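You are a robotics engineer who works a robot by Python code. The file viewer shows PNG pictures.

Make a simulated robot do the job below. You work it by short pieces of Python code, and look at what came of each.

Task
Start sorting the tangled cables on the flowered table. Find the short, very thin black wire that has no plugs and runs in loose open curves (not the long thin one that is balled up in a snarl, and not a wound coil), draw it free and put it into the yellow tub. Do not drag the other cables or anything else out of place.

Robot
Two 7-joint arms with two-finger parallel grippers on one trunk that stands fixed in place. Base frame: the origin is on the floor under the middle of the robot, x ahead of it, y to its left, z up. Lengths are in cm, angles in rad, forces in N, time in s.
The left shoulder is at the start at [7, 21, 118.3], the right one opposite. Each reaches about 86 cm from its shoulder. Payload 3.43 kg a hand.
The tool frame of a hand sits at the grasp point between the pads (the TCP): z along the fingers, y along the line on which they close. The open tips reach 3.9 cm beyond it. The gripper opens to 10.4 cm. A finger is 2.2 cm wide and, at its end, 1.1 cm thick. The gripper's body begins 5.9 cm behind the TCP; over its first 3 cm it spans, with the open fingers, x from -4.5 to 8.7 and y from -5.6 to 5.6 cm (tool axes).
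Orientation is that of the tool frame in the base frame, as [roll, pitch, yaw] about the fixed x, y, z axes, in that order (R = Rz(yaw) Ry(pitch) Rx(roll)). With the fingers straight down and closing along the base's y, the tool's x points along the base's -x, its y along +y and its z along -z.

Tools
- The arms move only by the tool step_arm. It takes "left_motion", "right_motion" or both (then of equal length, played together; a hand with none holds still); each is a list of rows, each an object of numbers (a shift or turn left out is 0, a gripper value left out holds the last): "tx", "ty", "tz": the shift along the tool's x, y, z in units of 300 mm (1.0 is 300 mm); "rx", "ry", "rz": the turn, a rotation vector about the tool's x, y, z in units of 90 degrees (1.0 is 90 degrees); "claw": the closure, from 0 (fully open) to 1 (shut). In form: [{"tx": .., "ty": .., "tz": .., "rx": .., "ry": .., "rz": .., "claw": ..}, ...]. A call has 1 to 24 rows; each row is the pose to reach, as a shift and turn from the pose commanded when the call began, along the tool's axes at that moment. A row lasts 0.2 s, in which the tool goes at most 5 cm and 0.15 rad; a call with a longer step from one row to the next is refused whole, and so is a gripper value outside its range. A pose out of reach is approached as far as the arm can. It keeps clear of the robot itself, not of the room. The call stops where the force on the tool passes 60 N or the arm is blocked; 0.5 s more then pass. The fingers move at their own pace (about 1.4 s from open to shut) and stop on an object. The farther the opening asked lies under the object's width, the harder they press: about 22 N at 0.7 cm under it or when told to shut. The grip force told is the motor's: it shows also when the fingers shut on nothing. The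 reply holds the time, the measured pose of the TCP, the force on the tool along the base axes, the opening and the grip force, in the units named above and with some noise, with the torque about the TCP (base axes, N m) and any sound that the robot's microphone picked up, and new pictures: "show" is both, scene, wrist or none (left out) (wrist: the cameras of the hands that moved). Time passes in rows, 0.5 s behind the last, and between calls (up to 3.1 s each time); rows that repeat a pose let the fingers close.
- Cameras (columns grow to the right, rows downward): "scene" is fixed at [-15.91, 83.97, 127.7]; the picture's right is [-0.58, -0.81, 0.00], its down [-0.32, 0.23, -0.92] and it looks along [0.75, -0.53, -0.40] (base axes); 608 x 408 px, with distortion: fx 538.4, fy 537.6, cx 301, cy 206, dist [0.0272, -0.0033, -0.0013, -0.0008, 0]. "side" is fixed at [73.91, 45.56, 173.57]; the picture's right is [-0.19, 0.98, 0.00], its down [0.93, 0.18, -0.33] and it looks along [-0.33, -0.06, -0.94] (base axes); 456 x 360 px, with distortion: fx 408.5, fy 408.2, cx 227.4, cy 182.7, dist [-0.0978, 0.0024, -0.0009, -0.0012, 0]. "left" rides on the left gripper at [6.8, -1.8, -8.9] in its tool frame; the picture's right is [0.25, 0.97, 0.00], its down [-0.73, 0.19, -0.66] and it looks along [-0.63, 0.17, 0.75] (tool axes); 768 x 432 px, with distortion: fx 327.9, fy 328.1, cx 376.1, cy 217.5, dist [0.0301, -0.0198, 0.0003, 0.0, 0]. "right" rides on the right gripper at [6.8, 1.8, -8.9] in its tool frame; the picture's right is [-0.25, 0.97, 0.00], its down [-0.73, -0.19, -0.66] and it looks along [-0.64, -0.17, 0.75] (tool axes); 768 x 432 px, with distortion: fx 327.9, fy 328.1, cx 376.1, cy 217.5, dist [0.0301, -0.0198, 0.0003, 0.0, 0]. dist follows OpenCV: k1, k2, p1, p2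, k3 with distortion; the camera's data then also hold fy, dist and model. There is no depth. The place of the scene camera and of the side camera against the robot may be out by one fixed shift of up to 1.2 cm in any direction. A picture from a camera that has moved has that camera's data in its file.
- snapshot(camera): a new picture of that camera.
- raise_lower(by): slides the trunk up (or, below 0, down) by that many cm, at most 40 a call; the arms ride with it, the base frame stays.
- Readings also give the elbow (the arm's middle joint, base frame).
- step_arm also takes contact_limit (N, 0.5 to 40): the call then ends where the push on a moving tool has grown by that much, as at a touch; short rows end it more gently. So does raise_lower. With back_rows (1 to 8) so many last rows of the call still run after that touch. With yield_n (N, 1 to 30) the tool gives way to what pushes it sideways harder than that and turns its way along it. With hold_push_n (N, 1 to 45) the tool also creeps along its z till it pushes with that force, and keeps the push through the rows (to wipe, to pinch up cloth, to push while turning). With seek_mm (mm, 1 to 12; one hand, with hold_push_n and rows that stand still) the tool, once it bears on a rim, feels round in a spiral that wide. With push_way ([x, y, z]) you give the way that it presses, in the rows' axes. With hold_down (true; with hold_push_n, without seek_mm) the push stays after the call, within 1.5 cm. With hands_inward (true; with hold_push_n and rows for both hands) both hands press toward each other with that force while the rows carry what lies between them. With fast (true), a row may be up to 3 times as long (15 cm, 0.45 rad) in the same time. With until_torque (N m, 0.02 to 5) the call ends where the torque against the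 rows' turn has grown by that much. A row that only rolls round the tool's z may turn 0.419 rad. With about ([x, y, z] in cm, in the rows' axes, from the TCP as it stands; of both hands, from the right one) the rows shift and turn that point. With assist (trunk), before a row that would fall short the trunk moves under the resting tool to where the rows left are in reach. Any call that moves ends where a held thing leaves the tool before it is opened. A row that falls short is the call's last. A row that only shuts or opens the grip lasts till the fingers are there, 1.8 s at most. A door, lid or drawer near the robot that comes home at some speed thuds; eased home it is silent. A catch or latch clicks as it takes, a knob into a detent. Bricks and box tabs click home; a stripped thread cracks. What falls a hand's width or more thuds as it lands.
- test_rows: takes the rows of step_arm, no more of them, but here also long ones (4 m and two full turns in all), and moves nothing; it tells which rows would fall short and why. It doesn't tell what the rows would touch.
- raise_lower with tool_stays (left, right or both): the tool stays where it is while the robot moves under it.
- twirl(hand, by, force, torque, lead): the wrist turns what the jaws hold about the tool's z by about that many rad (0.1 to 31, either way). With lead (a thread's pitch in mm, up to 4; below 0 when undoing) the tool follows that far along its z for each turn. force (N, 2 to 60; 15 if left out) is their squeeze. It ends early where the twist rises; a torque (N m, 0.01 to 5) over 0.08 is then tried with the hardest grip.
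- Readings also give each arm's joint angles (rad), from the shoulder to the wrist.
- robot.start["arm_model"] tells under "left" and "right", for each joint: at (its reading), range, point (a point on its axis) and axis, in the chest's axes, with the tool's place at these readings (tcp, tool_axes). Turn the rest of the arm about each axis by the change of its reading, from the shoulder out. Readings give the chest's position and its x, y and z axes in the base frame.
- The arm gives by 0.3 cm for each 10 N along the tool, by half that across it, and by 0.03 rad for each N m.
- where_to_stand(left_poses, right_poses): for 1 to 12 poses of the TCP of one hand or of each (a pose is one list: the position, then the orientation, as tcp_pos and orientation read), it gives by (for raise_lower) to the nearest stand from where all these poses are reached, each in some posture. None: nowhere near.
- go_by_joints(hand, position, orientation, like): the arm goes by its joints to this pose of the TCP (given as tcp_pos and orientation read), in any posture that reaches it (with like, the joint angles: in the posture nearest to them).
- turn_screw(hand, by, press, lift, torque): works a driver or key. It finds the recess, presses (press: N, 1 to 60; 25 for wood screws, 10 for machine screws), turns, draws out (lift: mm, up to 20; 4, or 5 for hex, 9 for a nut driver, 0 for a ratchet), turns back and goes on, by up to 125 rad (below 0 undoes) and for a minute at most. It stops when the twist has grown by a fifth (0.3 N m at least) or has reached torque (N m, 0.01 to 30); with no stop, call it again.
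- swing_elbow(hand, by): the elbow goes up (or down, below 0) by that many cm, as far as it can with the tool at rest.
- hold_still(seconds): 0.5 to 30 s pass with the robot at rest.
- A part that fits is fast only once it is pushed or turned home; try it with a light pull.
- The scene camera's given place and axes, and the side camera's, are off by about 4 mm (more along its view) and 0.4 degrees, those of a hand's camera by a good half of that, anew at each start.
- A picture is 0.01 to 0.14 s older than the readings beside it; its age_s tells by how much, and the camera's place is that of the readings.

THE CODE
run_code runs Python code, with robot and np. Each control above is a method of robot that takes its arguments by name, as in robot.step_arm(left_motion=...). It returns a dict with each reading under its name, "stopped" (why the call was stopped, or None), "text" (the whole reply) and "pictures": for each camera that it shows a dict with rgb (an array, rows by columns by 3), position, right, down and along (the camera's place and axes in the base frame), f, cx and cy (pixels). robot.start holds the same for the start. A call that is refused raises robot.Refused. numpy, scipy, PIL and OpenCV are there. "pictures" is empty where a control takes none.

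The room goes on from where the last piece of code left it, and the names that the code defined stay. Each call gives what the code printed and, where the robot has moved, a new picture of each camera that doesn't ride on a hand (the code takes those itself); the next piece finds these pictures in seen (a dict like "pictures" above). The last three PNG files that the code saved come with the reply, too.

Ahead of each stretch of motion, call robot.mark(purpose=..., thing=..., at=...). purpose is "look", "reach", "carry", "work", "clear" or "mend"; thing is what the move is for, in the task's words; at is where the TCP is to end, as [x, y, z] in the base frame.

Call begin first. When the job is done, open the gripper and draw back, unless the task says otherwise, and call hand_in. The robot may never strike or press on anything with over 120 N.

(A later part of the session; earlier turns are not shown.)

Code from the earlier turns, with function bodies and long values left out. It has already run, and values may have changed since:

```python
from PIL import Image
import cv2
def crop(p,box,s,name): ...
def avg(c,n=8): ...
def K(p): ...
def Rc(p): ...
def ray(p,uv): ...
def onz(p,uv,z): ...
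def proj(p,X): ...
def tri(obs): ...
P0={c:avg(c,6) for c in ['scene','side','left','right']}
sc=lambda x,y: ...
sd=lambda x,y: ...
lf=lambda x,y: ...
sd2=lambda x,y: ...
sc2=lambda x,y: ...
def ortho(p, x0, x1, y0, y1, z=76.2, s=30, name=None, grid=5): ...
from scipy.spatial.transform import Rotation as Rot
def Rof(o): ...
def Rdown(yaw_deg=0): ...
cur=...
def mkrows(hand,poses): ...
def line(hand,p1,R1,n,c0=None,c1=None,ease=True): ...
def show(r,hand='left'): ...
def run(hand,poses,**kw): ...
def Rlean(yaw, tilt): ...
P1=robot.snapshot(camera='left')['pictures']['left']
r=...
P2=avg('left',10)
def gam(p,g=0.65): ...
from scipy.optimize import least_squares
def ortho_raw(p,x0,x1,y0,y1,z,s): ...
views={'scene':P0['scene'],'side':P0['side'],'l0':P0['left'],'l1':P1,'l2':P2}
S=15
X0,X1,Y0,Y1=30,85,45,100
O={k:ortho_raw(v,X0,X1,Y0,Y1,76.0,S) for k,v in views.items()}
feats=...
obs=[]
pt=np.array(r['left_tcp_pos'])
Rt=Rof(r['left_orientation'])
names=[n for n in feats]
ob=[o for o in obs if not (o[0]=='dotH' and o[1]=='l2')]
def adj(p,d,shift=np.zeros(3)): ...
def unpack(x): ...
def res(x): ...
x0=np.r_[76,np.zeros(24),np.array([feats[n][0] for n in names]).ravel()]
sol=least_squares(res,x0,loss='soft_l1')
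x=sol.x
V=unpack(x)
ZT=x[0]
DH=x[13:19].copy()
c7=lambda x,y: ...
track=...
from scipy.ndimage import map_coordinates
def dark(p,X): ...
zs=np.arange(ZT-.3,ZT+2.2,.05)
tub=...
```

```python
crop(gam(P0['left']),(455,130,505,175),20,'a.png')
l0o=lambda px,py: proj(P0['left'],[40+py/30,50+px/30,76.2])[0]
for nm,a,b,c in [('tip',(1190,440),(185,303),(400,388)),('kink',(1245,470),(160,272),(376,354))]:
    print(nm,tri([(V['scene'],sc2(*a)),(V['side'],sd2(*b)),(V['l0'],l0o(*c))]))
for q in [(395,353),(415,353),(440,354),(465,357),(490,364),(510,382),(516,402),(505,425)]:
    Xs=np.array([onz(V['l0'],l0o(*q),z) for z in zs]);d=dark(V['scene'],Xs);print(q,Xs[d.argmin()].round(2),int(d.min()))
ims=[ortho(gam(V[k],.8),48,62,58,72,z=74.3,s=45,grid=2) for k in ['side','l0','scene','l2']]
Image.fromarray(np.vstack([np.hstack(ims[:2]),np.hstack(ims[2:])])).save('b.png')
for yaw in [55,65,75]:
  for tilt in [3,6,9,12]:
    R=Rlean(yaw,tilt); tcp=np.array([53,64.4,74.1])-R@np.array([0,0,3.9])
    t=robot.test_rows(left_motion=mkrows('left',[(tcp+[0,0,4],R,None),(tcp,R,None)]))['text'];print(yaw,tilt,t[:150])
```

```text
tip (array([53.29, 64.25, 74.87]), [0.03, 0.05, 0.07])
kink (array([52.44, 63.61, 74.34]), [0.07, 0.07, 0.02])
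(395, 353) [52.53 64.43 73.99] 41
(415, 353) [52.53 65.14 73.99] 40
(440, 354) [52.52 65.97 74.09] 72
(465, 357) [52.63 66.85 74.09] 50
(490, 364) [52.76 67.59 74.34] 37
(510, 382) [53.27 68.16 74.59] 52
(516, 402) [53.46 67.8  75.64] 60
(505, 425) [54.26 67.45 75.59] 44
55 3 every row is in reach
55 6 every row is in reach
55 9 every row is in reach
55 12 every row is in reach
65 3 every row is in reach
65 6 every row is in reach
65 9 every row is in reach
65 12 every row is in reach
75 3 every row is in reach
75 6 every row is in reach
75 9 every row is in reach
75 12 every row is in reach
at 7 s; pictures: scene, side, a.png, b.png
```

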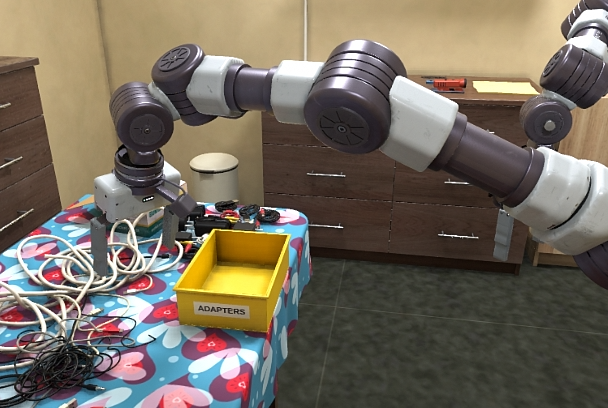

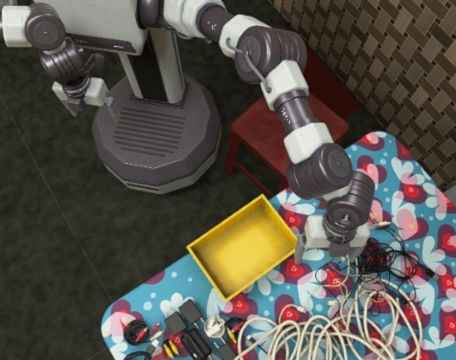

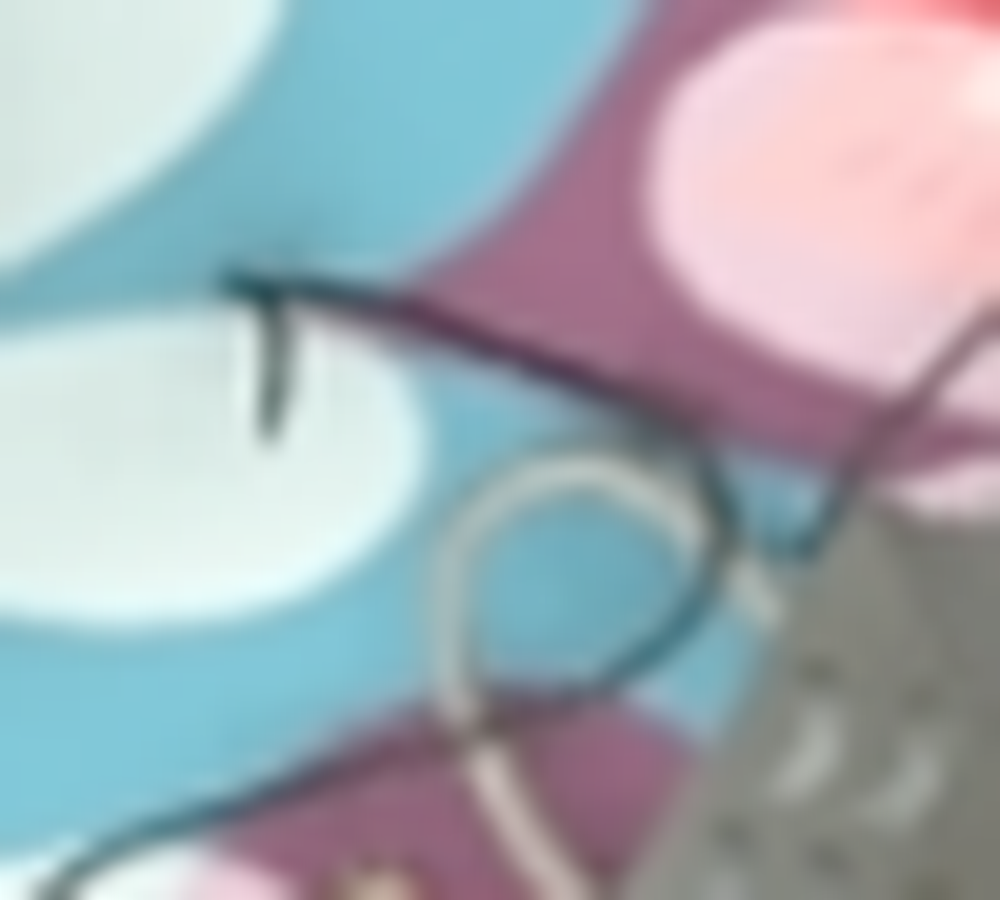

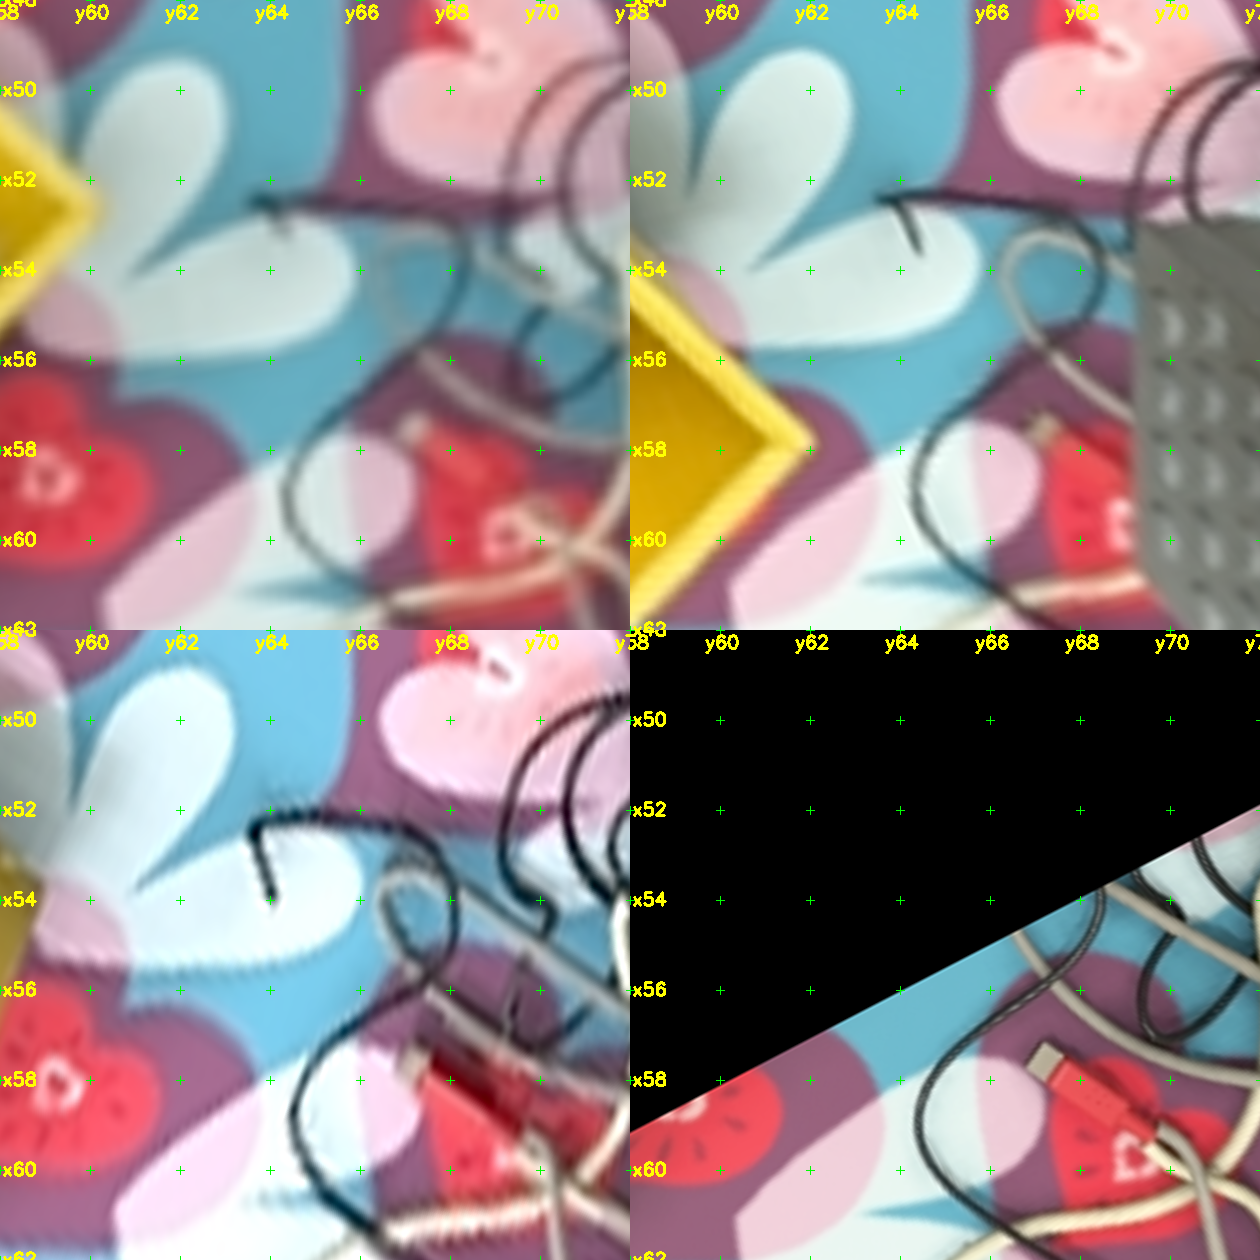

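```python
robot.mark(purpose='reach',thing='free end of the short thin black wire',at=[52.75,64.4,77.95])
RG=Rlean(75,3)
poses=line('left',(52.7,64.35,81.5),RG,12,0,0.74)
t=robot.test_rows(left_motion=mkrows('left',poses))['text']; print(t)
if t.startswith('every'):
    r=run('left',poses)
    P3=avg('left',4);V['l3']=adj(P3,DH)
    im=P3['rgb'].copy(); im=cv2.resize(im,None,fx=2,fy=2,interpolation=cv2.INTER_CUBIC)
    for X in [(53.29,64.25,74.87),(52.44,63.61,74.34),(52.53,65.14,74.08),(52.63,66.85,74.08)]:
        u=proj(V['l3'],X)[0]*2+.5;cv2.circle(im,(int(u[0]),int(u[1])),4,(0,255,0),1)
    Image.fromarray(im).save('a.png')
```

```text
every row is in reach
t 9.4 stop None {'tcp_pos': [52.66, 64.16, 81.79], 'orientation': [-3.14, 0.049, -1.836], 'wrist_force': [0.0, 0.4, 0.4], 'ft_torque': [0.01, -0.02, 0.01], 'grip_width': 2.84, 'grip_force': 0.1, 'joint angles': [-1.148, 2.445, 0.091, 0.56, -0.991, 1.108, 2.871], 'elbow': [33.46, 43.39, 106.77]}
at 9 s; pictures: scene, side, a.png
```

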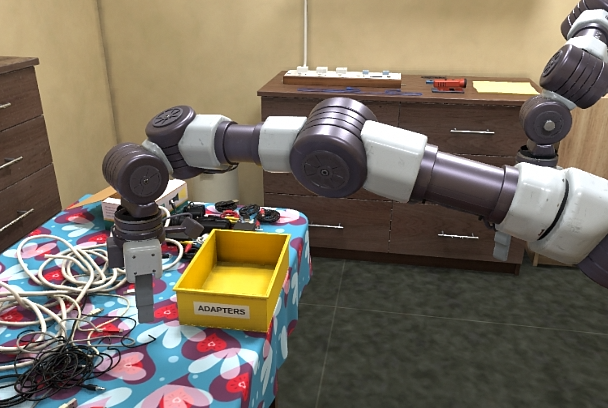

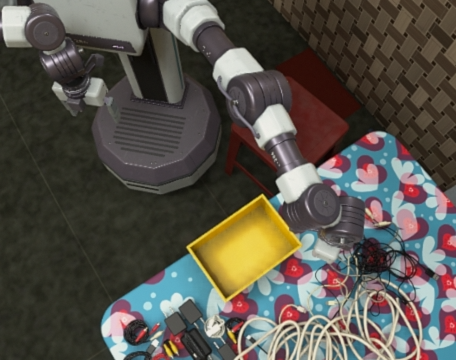

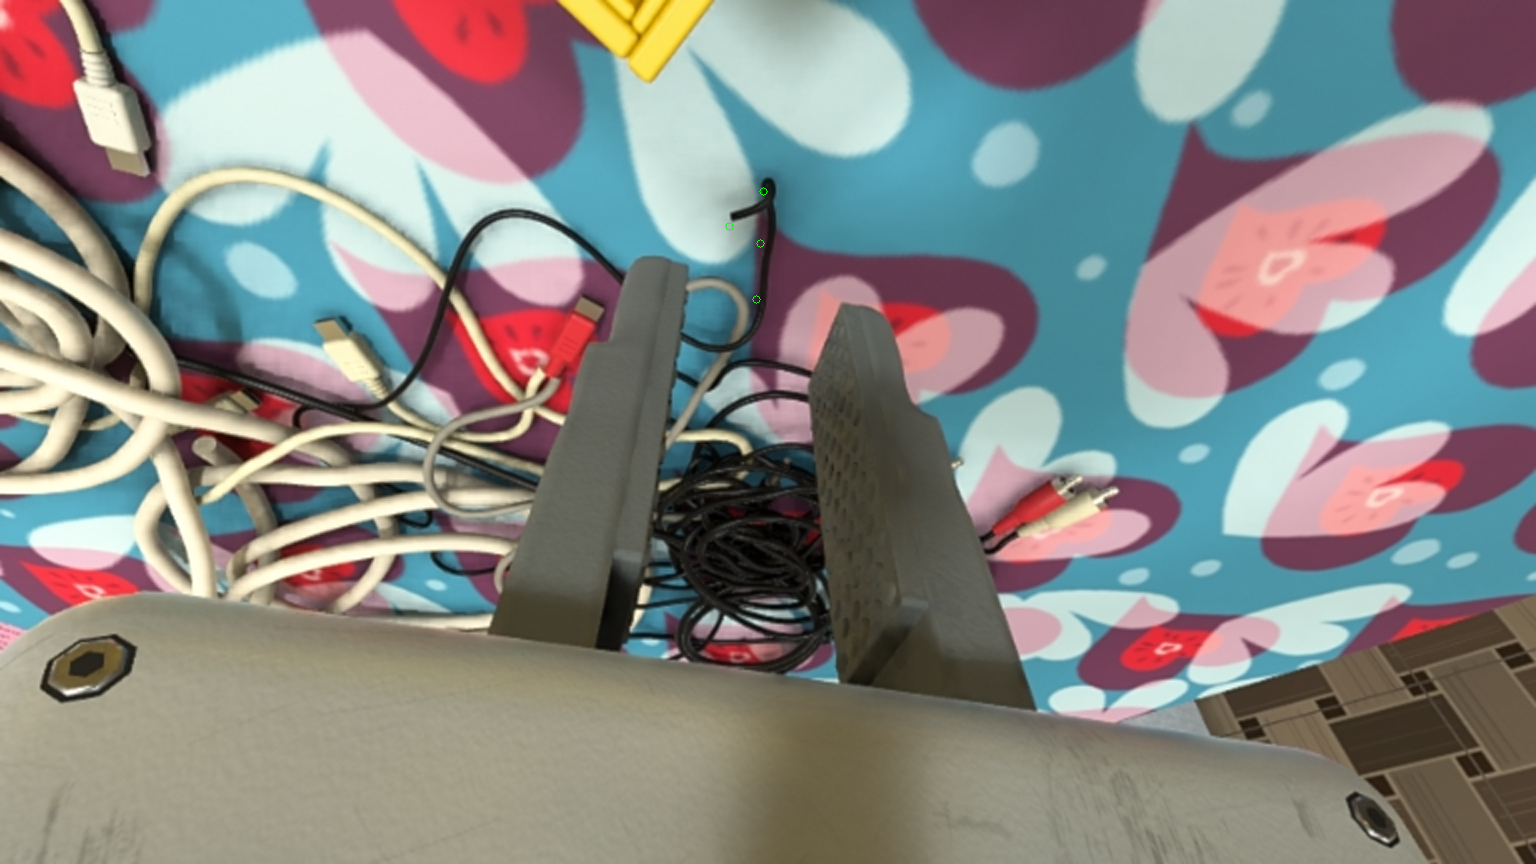

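```python
s=robot.snapshot(camera='left');print(s['text'][:900])
for q,z in [((731,217),74.87),((769,180),74.35),((770,225),74.08),((765,270),74.08),((760,312),74.08),((705,285),74.2),((733,298),74.2),((515,213),74.08)]:
    print(q,onz(V['l3'],lf(*q),z).round(2),onz(P3,lf(*q),z).round(2))
print('dotF',tri([(V['l3'],lf(259,270)),(V['l2'],lf(734,258))]))
print('flower',tri([(V['l3'],lf(528,358)),(V['l2'],lf(877,167))]))
print('dotA',tri([(V['l3'],lf(1005,154)),(V['l0'],lf(960,216))]))
print('dotB',tri([(V['l3'],lf(1090,267)),(V['l1'],lf(1145,341))]))
print('tubcorner',tri([(V['l3'],lf(650,82)),(V['l1'],lf(952,566))]))
for tilt in [3,5]:
    R=Rlean(75,tilt)
    print(robot.test_rows(left_motion=mkrows('left',line('left',np.array([52.6,64.45,73.6])-R@[0,0,3.9],R,8)))['text'])
```

```text
taken
(731, 217) [53.25 64.01 74.87] [53.34 64.07 74.87]
(769, 180) [52.31 63.31 74.35] [52.4  63.37 74.35]
(770, 225) [52.27 64.61 74.08] [52.37 64.66 74.08]
(765, 270) [52.39 65.92 74.08] [52.5  65.97 74.08]
(760, 312) [52.53 67.29 74.08] [52.64 67.33 74.08]
(705, 285) [54.08 66.32 74.2 ] [54.17 66.37 74.2 ]
(733, 298) [53.3  66.74 74.2 ] [53.4  66.78 74.2 ]
(515, 213) [58.91 64.27 74.08] [58.97 64.34 74.08]
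dotF (array([67.61, 66.7 , 72.74]), [0.0, 0.0])
flower (array([60.15, 69.58, 73.32]), [0.07, 0.07])
dotA (array([46.63, 62.89, 74.24]), [0.11, 0.11])
dotB (array([43.53, 65.88, 74.19]), [0.06, 0.06])
tubcorner (array([53.94, 59.2 , 81.15]), [0.02, 0.02])
every row is in reach
every row is in reach
at 9 s; pictures: scene, side
```

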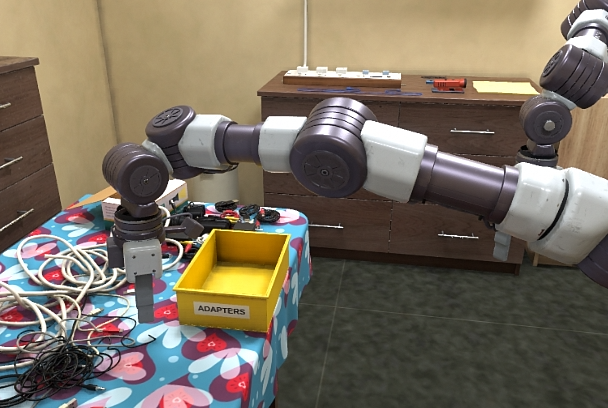

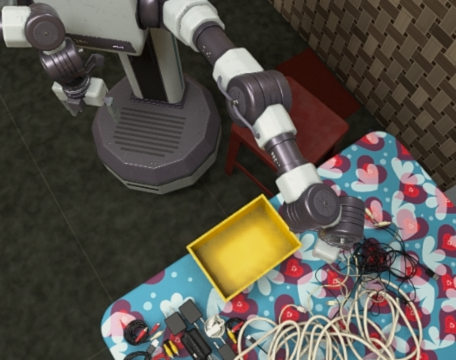

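```python
print(s['pictures']['left']['position'],P3['position'], np.array(r['left_tcp_pos'])+Rof(r['left_orientation'])@[6.8,-1.8,-8.9])
tipxy=np.array([52.55,64.4])
poses=[(np.r_[tipxy,z]-RG@[0,0,3.9],RG,None) for z in [77.2,76.7,76.2,75.7,75.25,74.9,74.6,74.4,74.25,74.1,73.95,73.8,73.65,73.5,73.35]]
r=run('left',poses,contact_limit=3)
print(r['text'][:400])
P4=avg('left',2);crop(P4,(200,30,560,300),4,'a.png')
```

```text
[52.49 56.71 90.28] [52.49 56.71 90.28] [52.48891354 56.7167155  90.34910307]
t 12.7 stop None {'tcp_pos': [52.43, 63.98, 77.43], 'orientation': [-3.14, 0.049, -1.838], 'wrist_force': [0.3, -0.5, -0.3], 'ft_torque': [0.01, 0.0, 0.02], 'grip_width': 2.84, 'grip_force': 0.1, 'joint angles': [-1.155, 2.393, 0.166, 0.686, -0.904, 0.963, 2.969], 'elbow': [32.23, 44.83, 106.01]}
time_s: 12.7
left_tcp_pos: [52.43, 63.98, 77.43]
left_orientation: [-3.14, 0.049, -1.838]
left_wrist_force: [0.3, -0.5, -0.3]
left_ft_torque: [0.01, 0.0, 0.02]
left_grip_width: 2.84
left_grip_force: 0.1
left_joint angles: [-1.155, 2.393, 0.166, 0.686, -0.904, 0.963, 2.969]
left_elbow: [32.23, 44.83, 106.01]
right_tcp_pos: [30.66, 3.06, 84.9]
right_orientation: [-3.14, -0.002, -3.14]
right_wrist_fo
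at 13 s; pictures: scene, side, a.png
```

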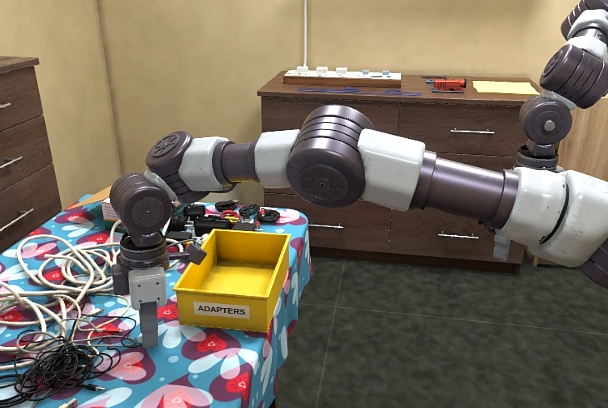

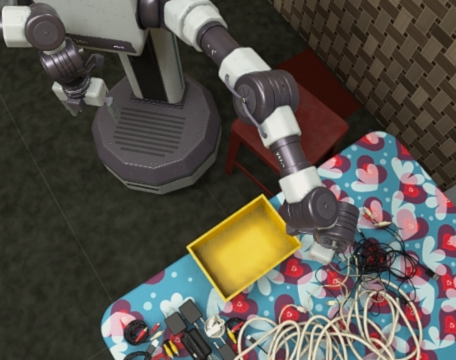

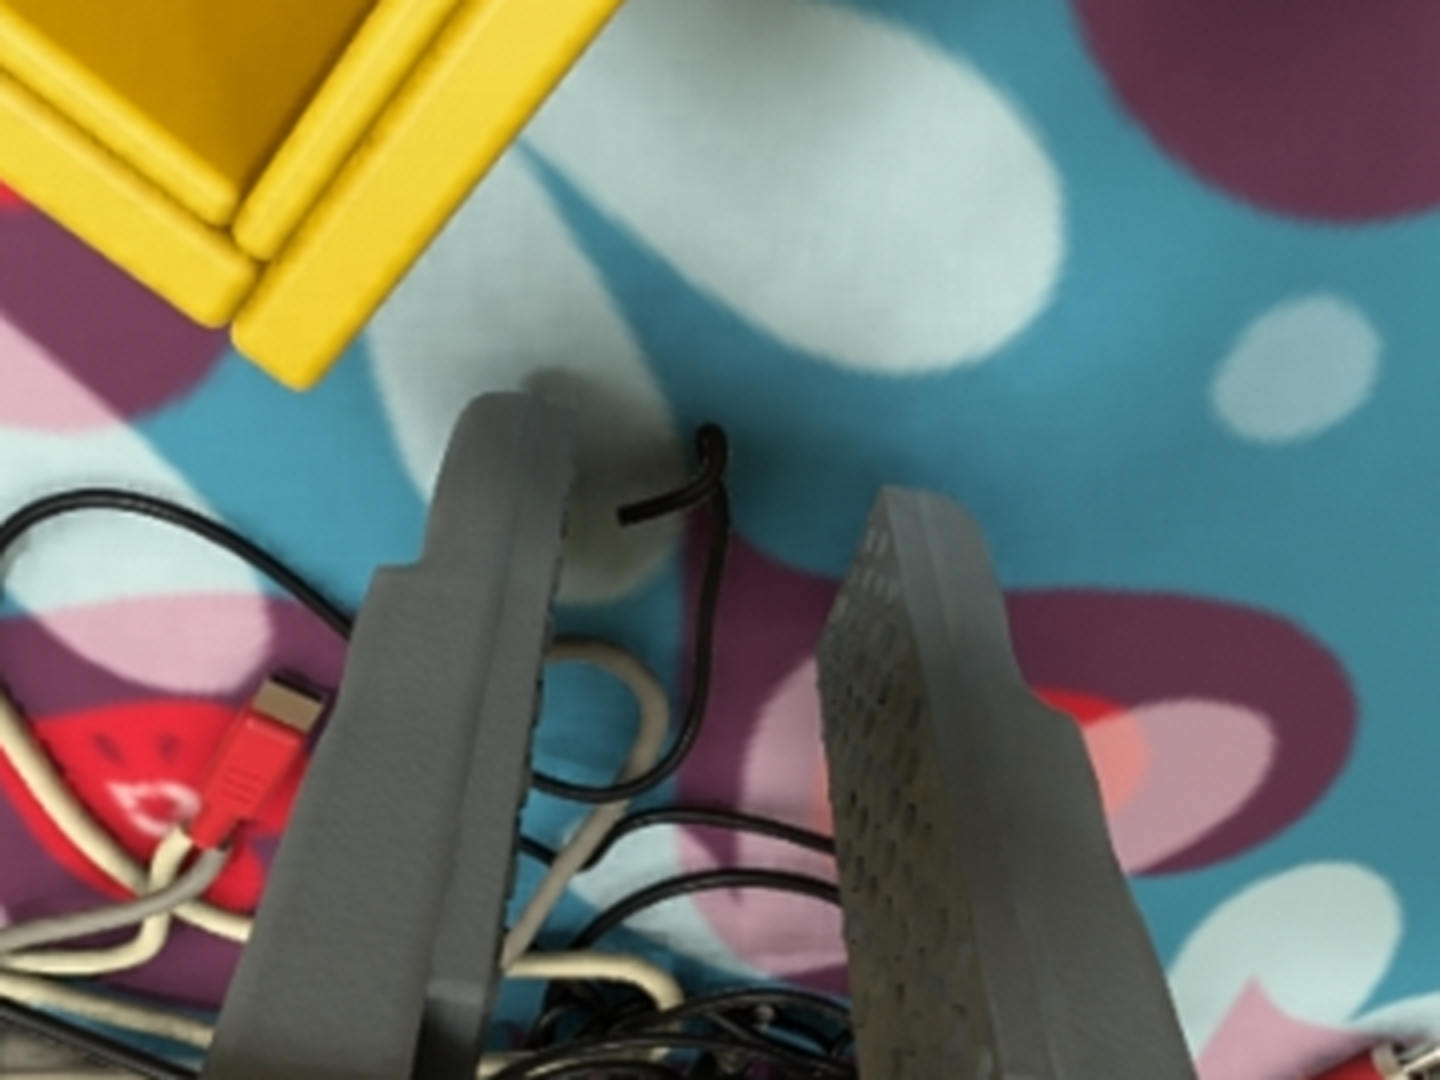

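```python
P4=avg('left',6);V['l4']=adj(P4,DH)
def best_z(pa,pb,x0,x1,y0,y1,zr=np.arange(72,75,.05)):
    sc_=[]
    for z in zr:
        a=ortho_raw(pa,x0,x1,y0,y1,z,20);b=ortho_raw(pb,x0,x1,y0,y1,z,20)
        f=lambda im:(lambda g:g-cv2.GaussianBlur(g,(0,0),6))(np.log(im[...,0].astype(np.float32)+10))
        sc_.append(np.corrcoef(f(a).ravel(),f(b).ravel())[0,1])
    return round(zr[np.argmax(sc_)],2),round(max(sc_),3)
for box in [(44.5,48.5,61,65),(41,46,63,68),(58,63,60,64),(38,44,56,62),(46,49.5,66,71),(63,67,61,66)]:
    print(box,best_z(V['l3'],V['l4'],*box))
c4=lambda x,y:(200+(x+.5)/4-.5,30+(y+.5)/4-.5)
print('tip',tri([(V['l3'],lf(731,217)),(V['l4'],c4(620,517))]))
print('kink',tri([(V['l3'],lf(769,179)),(V['l4'],c4(711,424))]))
pt=np.array(r['left_tcp_pos']);Rt=Rof(r['left_orientation'])
# finger corner in tool frame from two openings
for uv,w in [(c4(882,487),1.42),(c4(818,650),1.42),((460+38.5-.5,140+15.2-.5),5.2),((460+17.2-.5,140+50.5-.5),5.2),((190+61.3-.5,75+18-.5),-5.2)]:
    for p in [V['l4'],P4]:
        o,d=ray(p,uv);o=Rt.T@(o-pt);d=Rt.T@d;print(w,(o+d*(w-o[1])/d[1]).round(2),end=' ')
    print()
crop(avg('scene',4),(110,300,190,370),14,'a.png')
```

```text
(44.5, 48.5, 61, 65) (np.float64(74.2), np.float64(0.853))
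(41, 46, 63, 68) (np.float64(73.9), np.float64(0.871))
(58, 63, 60, 64) (np.float64(74.35), np.float64(0.899))
(38, 44, 56, 62) (np.float64(74.85), np.float64(0.011))
(46, 49.5, 66, 71) (np.float64(74.25), np.float64(0.227))
(63, 67, 61, 66) (np.float64(74.25), np.float64(0.643))
tip (array([53.25, 63.85, 75.2 ]), [0.02, 0.02])
kink (array([52.35, 63.16, 74.63]), [0.04, 0.04])
1.42 [1.16 1.42 1.88] 1.42 [0.98 1.42 2.16] 
1.42 [-0.77  1.42  1.85] 1.42 [-0.98  1.42  2.14] 
5.2 [1.03 5.2  3.49] 5.2 [0.87 5.2  3.74] 
5.2 [-0.96  5.2   3.56] 5.2 [-1.14  5.2   3.8 ] 
-5.2 [ 0.93 -5.2   3.78] -5.2 [ 0.9  -5.2   3.73]
at 13 s; pictures: a.png
```

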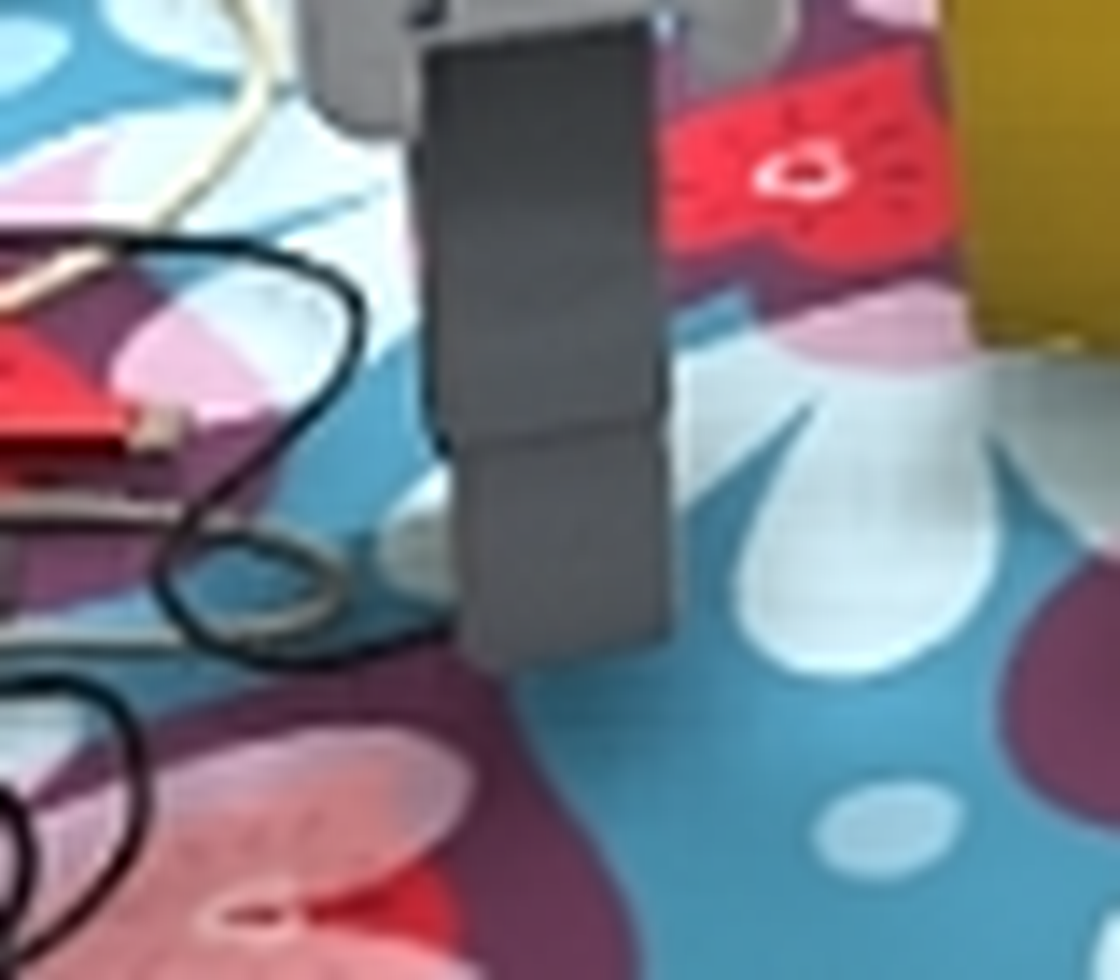

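```python
o,d=ray(V['scene'],(150.2,346.3));print('tip by scene',(o+d*(50.5-o[0])/d[0]).round(2))
p0=cur['left'][0].copy()
poses=[(p0+[0,0.05,-dz],RG,1-1.3/10.4) for dz in [0.25,0.5,0.72,0.9,1.05,1.18,1.3,1.42,1.54,1.66,1.78,1.9,2.02,2.14]]
r=run('left',poses,contact_limit=3)
P5=avg('left',3);V['l5']=adj(P5,DH);crop(P5,(200,30,560,300),4,'a.png')
crop(avg('scene',3),(110,300,190,370),14,'b.png')
```

```text
tip by scene [50.5  65.04 74.74]
t 14.1 stop None {'tcp_pos': [52.36, 64.04, 76.56], 'orientation': [-3.138, 0.057, -1.833], 'wrist_force': [-1.0, -0.4, 1.9], 'ft_torque': [0.01, 0.03, 0.01], 'grip_width': 1.23, 'grip_force': 0.0, 'joint angles': [-1.157, 2.375, 0.199, 0.716, -0.906, 0.913, 2.976], 'elbow': [32.22, 45.35, 106.2]}
at 14 s; pictures: scene, side, a.png, b.png
```

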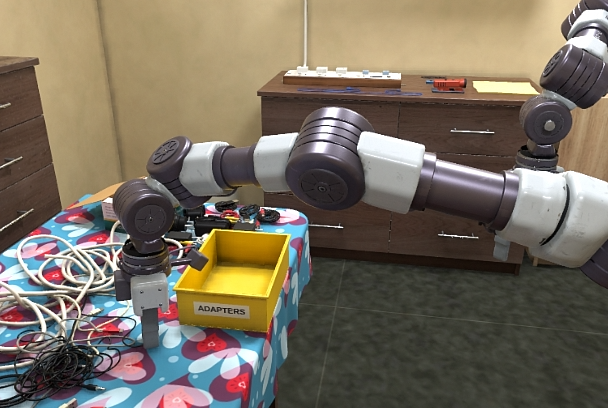

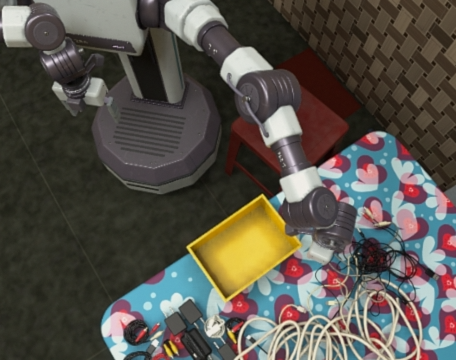

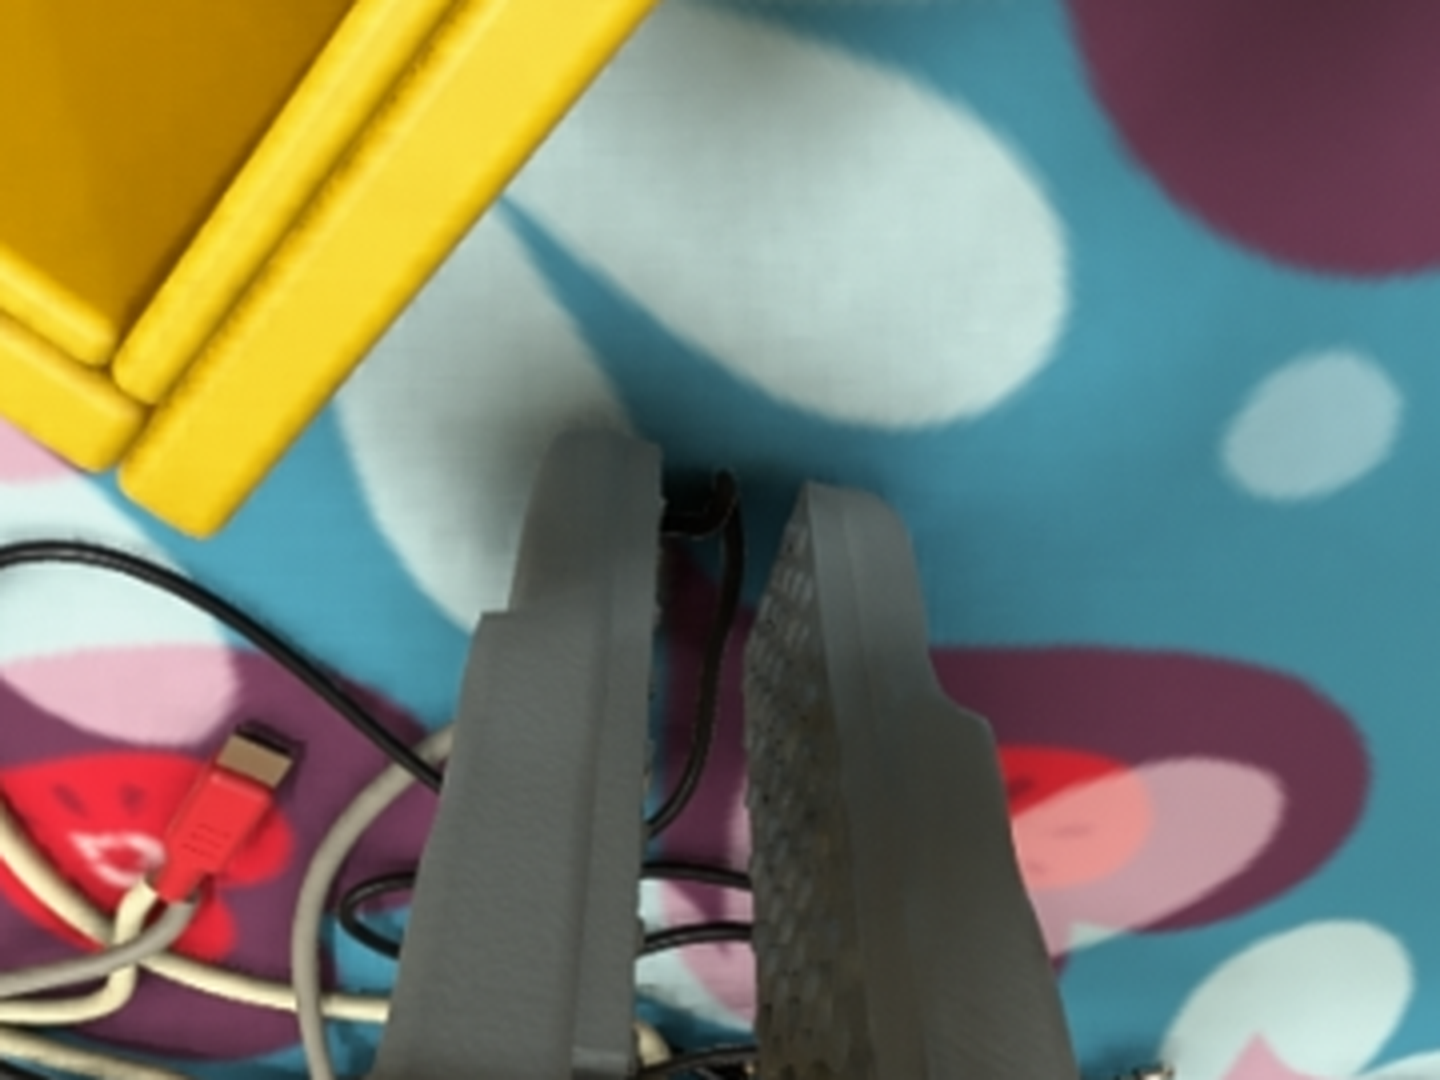

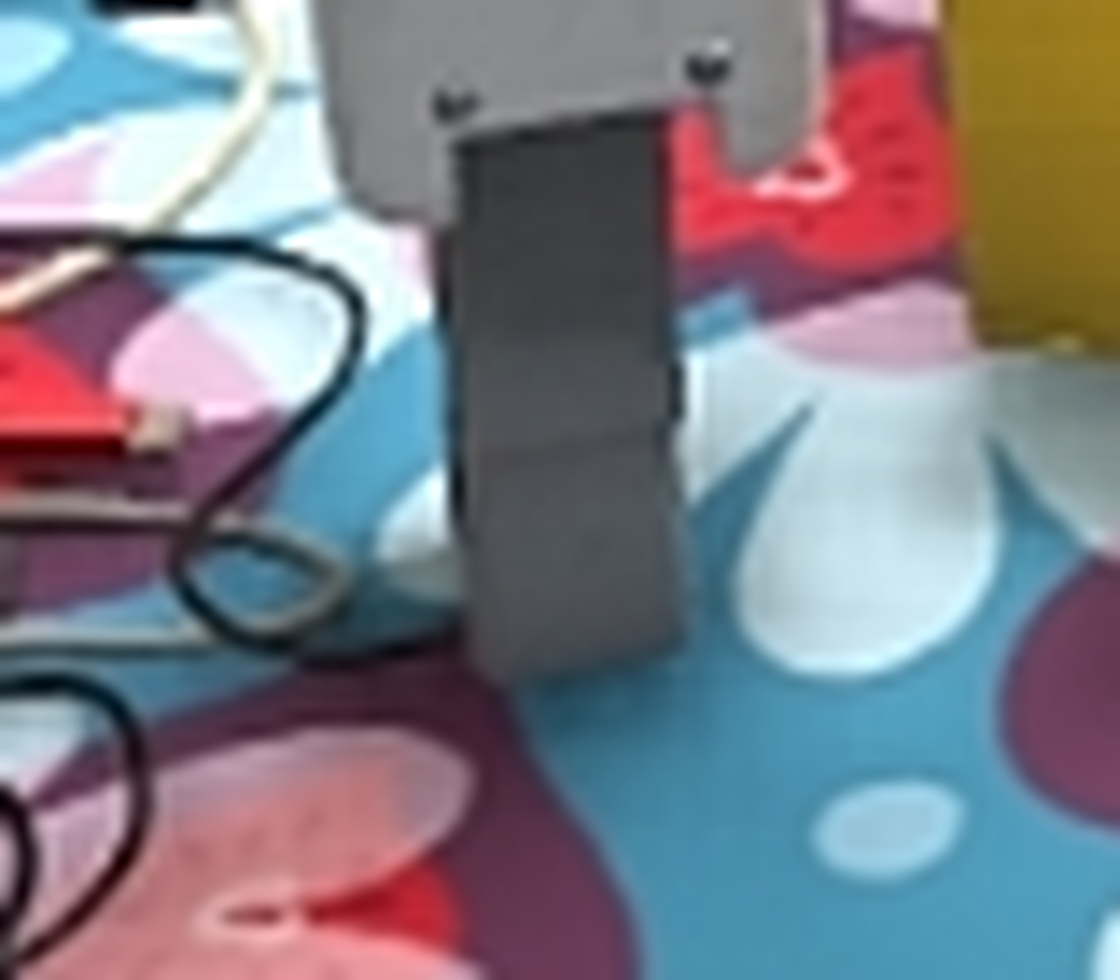

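```python
print(r['text'][-400:], [k for k in r if not k.startswith(('left_','right_'))])
def sync(r,hand='left'): cur[hand]=[np.array(r[hand+'_tcp_pos'],float),Rof(r[hand+'_orientation'])]
sync(r)
r=robot.step_arm(left_motion=[{'claw':1.0}]);show(r)
P6=avg('left',2);crop(gam(P6),(200,30,560,300),4,'a.png')
# reach checks for the draw
for name,ps in [('A',[((52,62,84),Rlean(70,5)),((52,58,92),Rlean(55,8)),((53,54,102),Rlean(40,15)),((55,50,112),Rlean(30,25)),((56,48,122),Rlean(30,40))]),
                ('B',[((52,62,84),Rlean(70,5)),((52,58,92),Rlean(55,8)),((53,54,102),Rlean(40,15)),((55,50,112),Rlean(30,30)),((56,48,126),Rlean(30,50))])]:
    print(name,robot.test_rows(left_motion=mkrows('left',[(p,R,None) for p,R in ps]))['text'])
```

```text
ue: [0.02, 0.0, 0.03]
right_grip_width: 10.39
right_grip_force: 0.1
right_joint angles: [2.182, 0.035, -1.609, 2.239, -1.154, 0.456, -2.423]
right_elbow: [36.3, -19.2, 118.45]
left joints allow a turn about the tool's z of: [6.283, 0.0]
trunk travel left (down, up): [-47.8, 46.2]
chest position: [0.35, 0.19, 98.2]
chest axes: [[1.0, 0.0001, -0.0036], [-0.0001, 1.0, -0.0022], [0.0036, 0.0022, 1.0]] ['stopped', 'text', 'time_s', 'left hand out of reach, approached as far as the arm can', "left joints allow a turn about the tool's z of", 'trunk travel left (down, up)', 'chest position', 'chest axes', 'pictures']
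t 14.9 stop None {'tcp_pos': [52.24, 64.04, 76.41], 'orientation': [-3.138, 0.055, -1.833], 'wrist_force': [0.1, -0.6, 0.1], 'mean force': [-0.12, 0.33, 0.65], 'ft_torque': [-0.01, -0.01, 0.03], 'grip_width': 0.01, 'grip_force': 19.3, 'joint angles': [-1.159, 2.374, 0.199, 0.717, -0.906, 0.913, 2.976], 'elbow': [32.05, 45.15, 105.77]}
A left hand would fall short: row 4, 5 (row 4: joint 2, 5 at its end (1 is at the shoulder); short by 5.9 cm and 0.14 rad; another posture of the arm reaches the last pose; with assist the robot looks for a place from which the rows are in reach)
B left hand would fall short: row 5 (row 5: joint 2, 5 at its end (1 is at the shoulder); short by 8.5 cm and 0.209 rad; another posture of the arm reaches the last pose; with assist the robot looks for a place from which the rows are in reach)
at 15 s; pictures: scene, side, a.png
```

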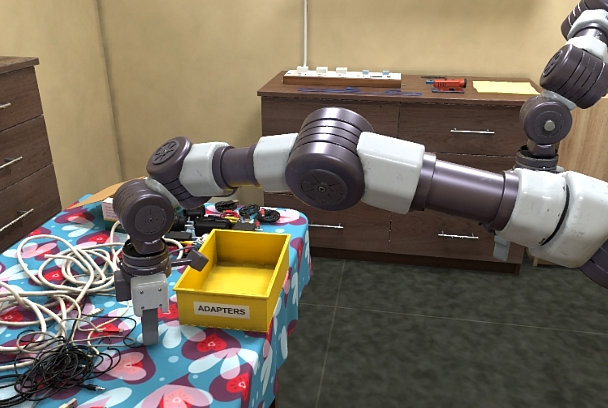

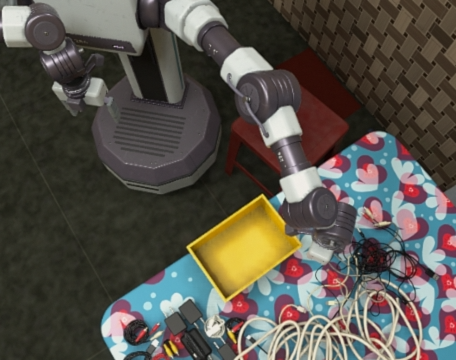

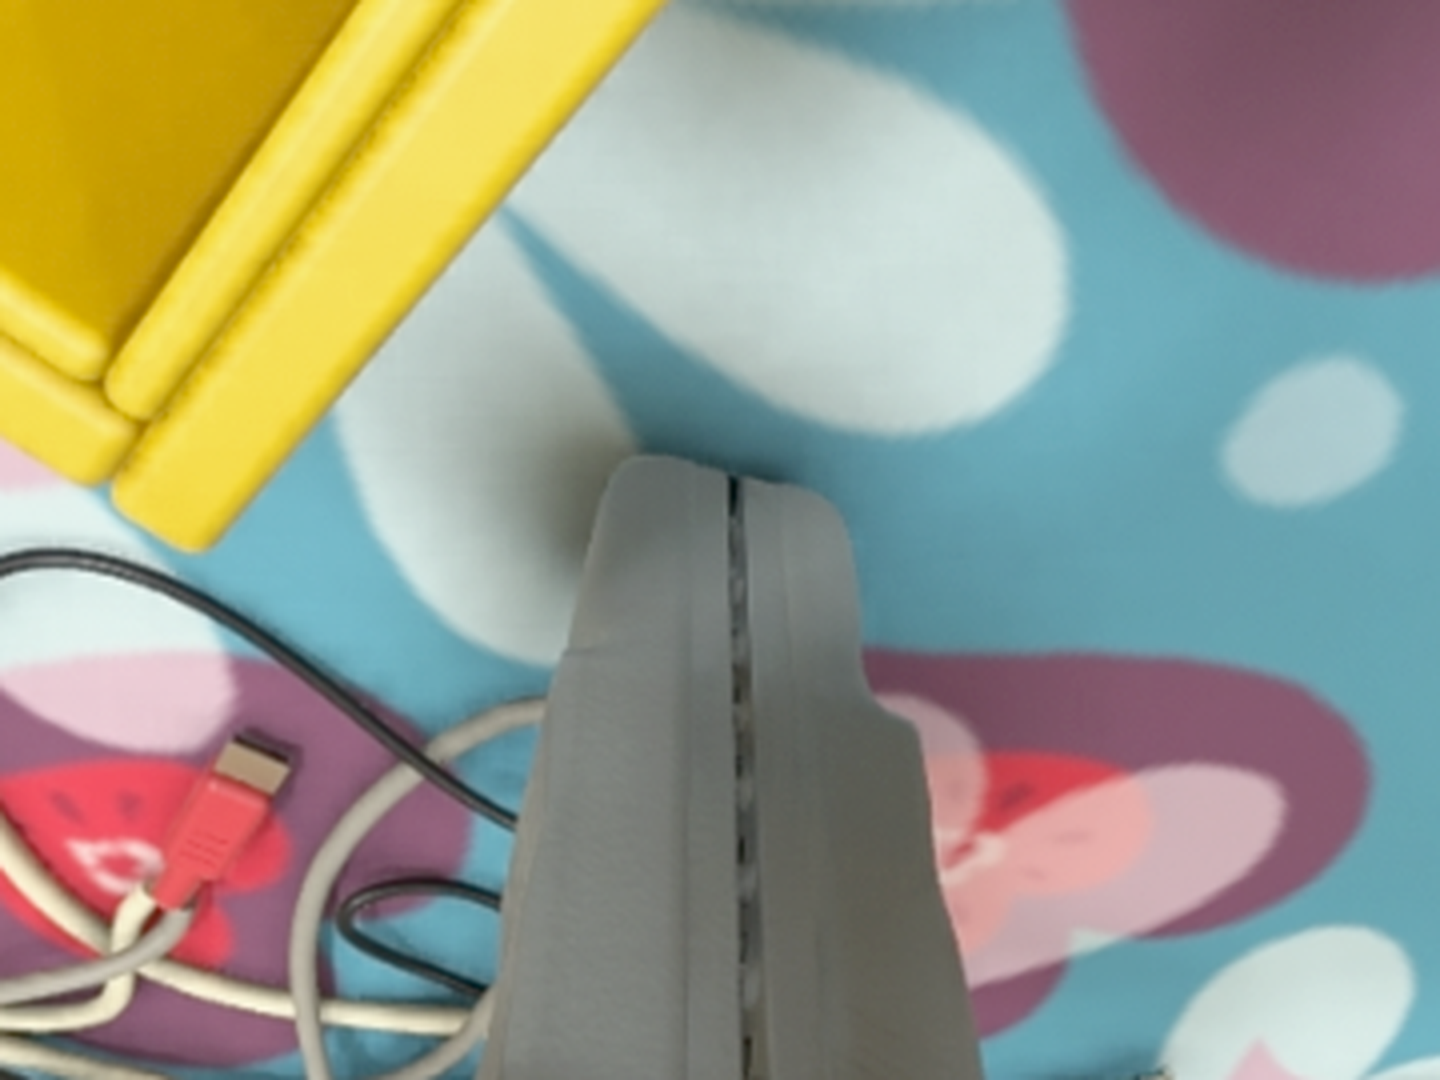

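```python
from scipy.interpolate import CubicSpline
def spline(hand,way,n,y0,t0,claw=None,ramp=0.2):
    # way: list of (x,y,z,yaw,tilt); smooth path with a soft start and stop
    W=np.array([[*cur[hand][0],y0,t0]]+[list(w) for w in way],float)
    d=np.r_[0,np.cumsum(np.linalg.norm(np.diff(W[:,:3],axis=0),axis=1))];cs=CubicSpline(d/d[-1],W,bc_type='natural')
    u=(np.arange(n)+.5)/n;v=np.minimum(1,np.minimum(u,1-u)/ramp);s=np.cumsum(v)/v.sum()
    return [(q[:3],Rlean(q[3],q[4]),claw) for q in cs(s)]
sync(r)
robot.mark(purpose='work',thing='draw the short thin black wire free',at=[48.5,57.5,89])
poses=spline('left',[(51.2,63.0,81.5,70,5),(48.5,57.5,89,55,8)],16,75,3.1)
print(robot.test_rows(left_motion=mkrows('left',poses))['text'])
r=run('left',poses)
def look(n=3):
    global PL,PS,PD
    PL=avg('left',n);PS=avg('scene',n);PD=avg('side',n)
    crop(gam(PL,.8),(0,0,768,432),2,'a.png');crop(PS,(0,180,320,408),4,'b.png');crop(PD,(176,170,456,360),5,'c.png')
look()
```

```text
every row is in reach
t 18.6 stop None {'tcp_pos': [48.46, 57.34, 88.94], 'orientation': [-3.138, 0.138, -2.179], 'wrist_force': [0.1, -0.4, 0.0], 'ft_torque': [0.02, 0.03, 0.0], 'grip_width': 0.01, 'grip_force': 19.8, 'joint angles': [-0.583, 2.325, 0.232, 1.274, -1.203, 0.599, 2.712], 'elbow': [22.96, 46.44, 117.37]}
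at 19 s; pictures: scene, side, a.png, b.png, c.png
```

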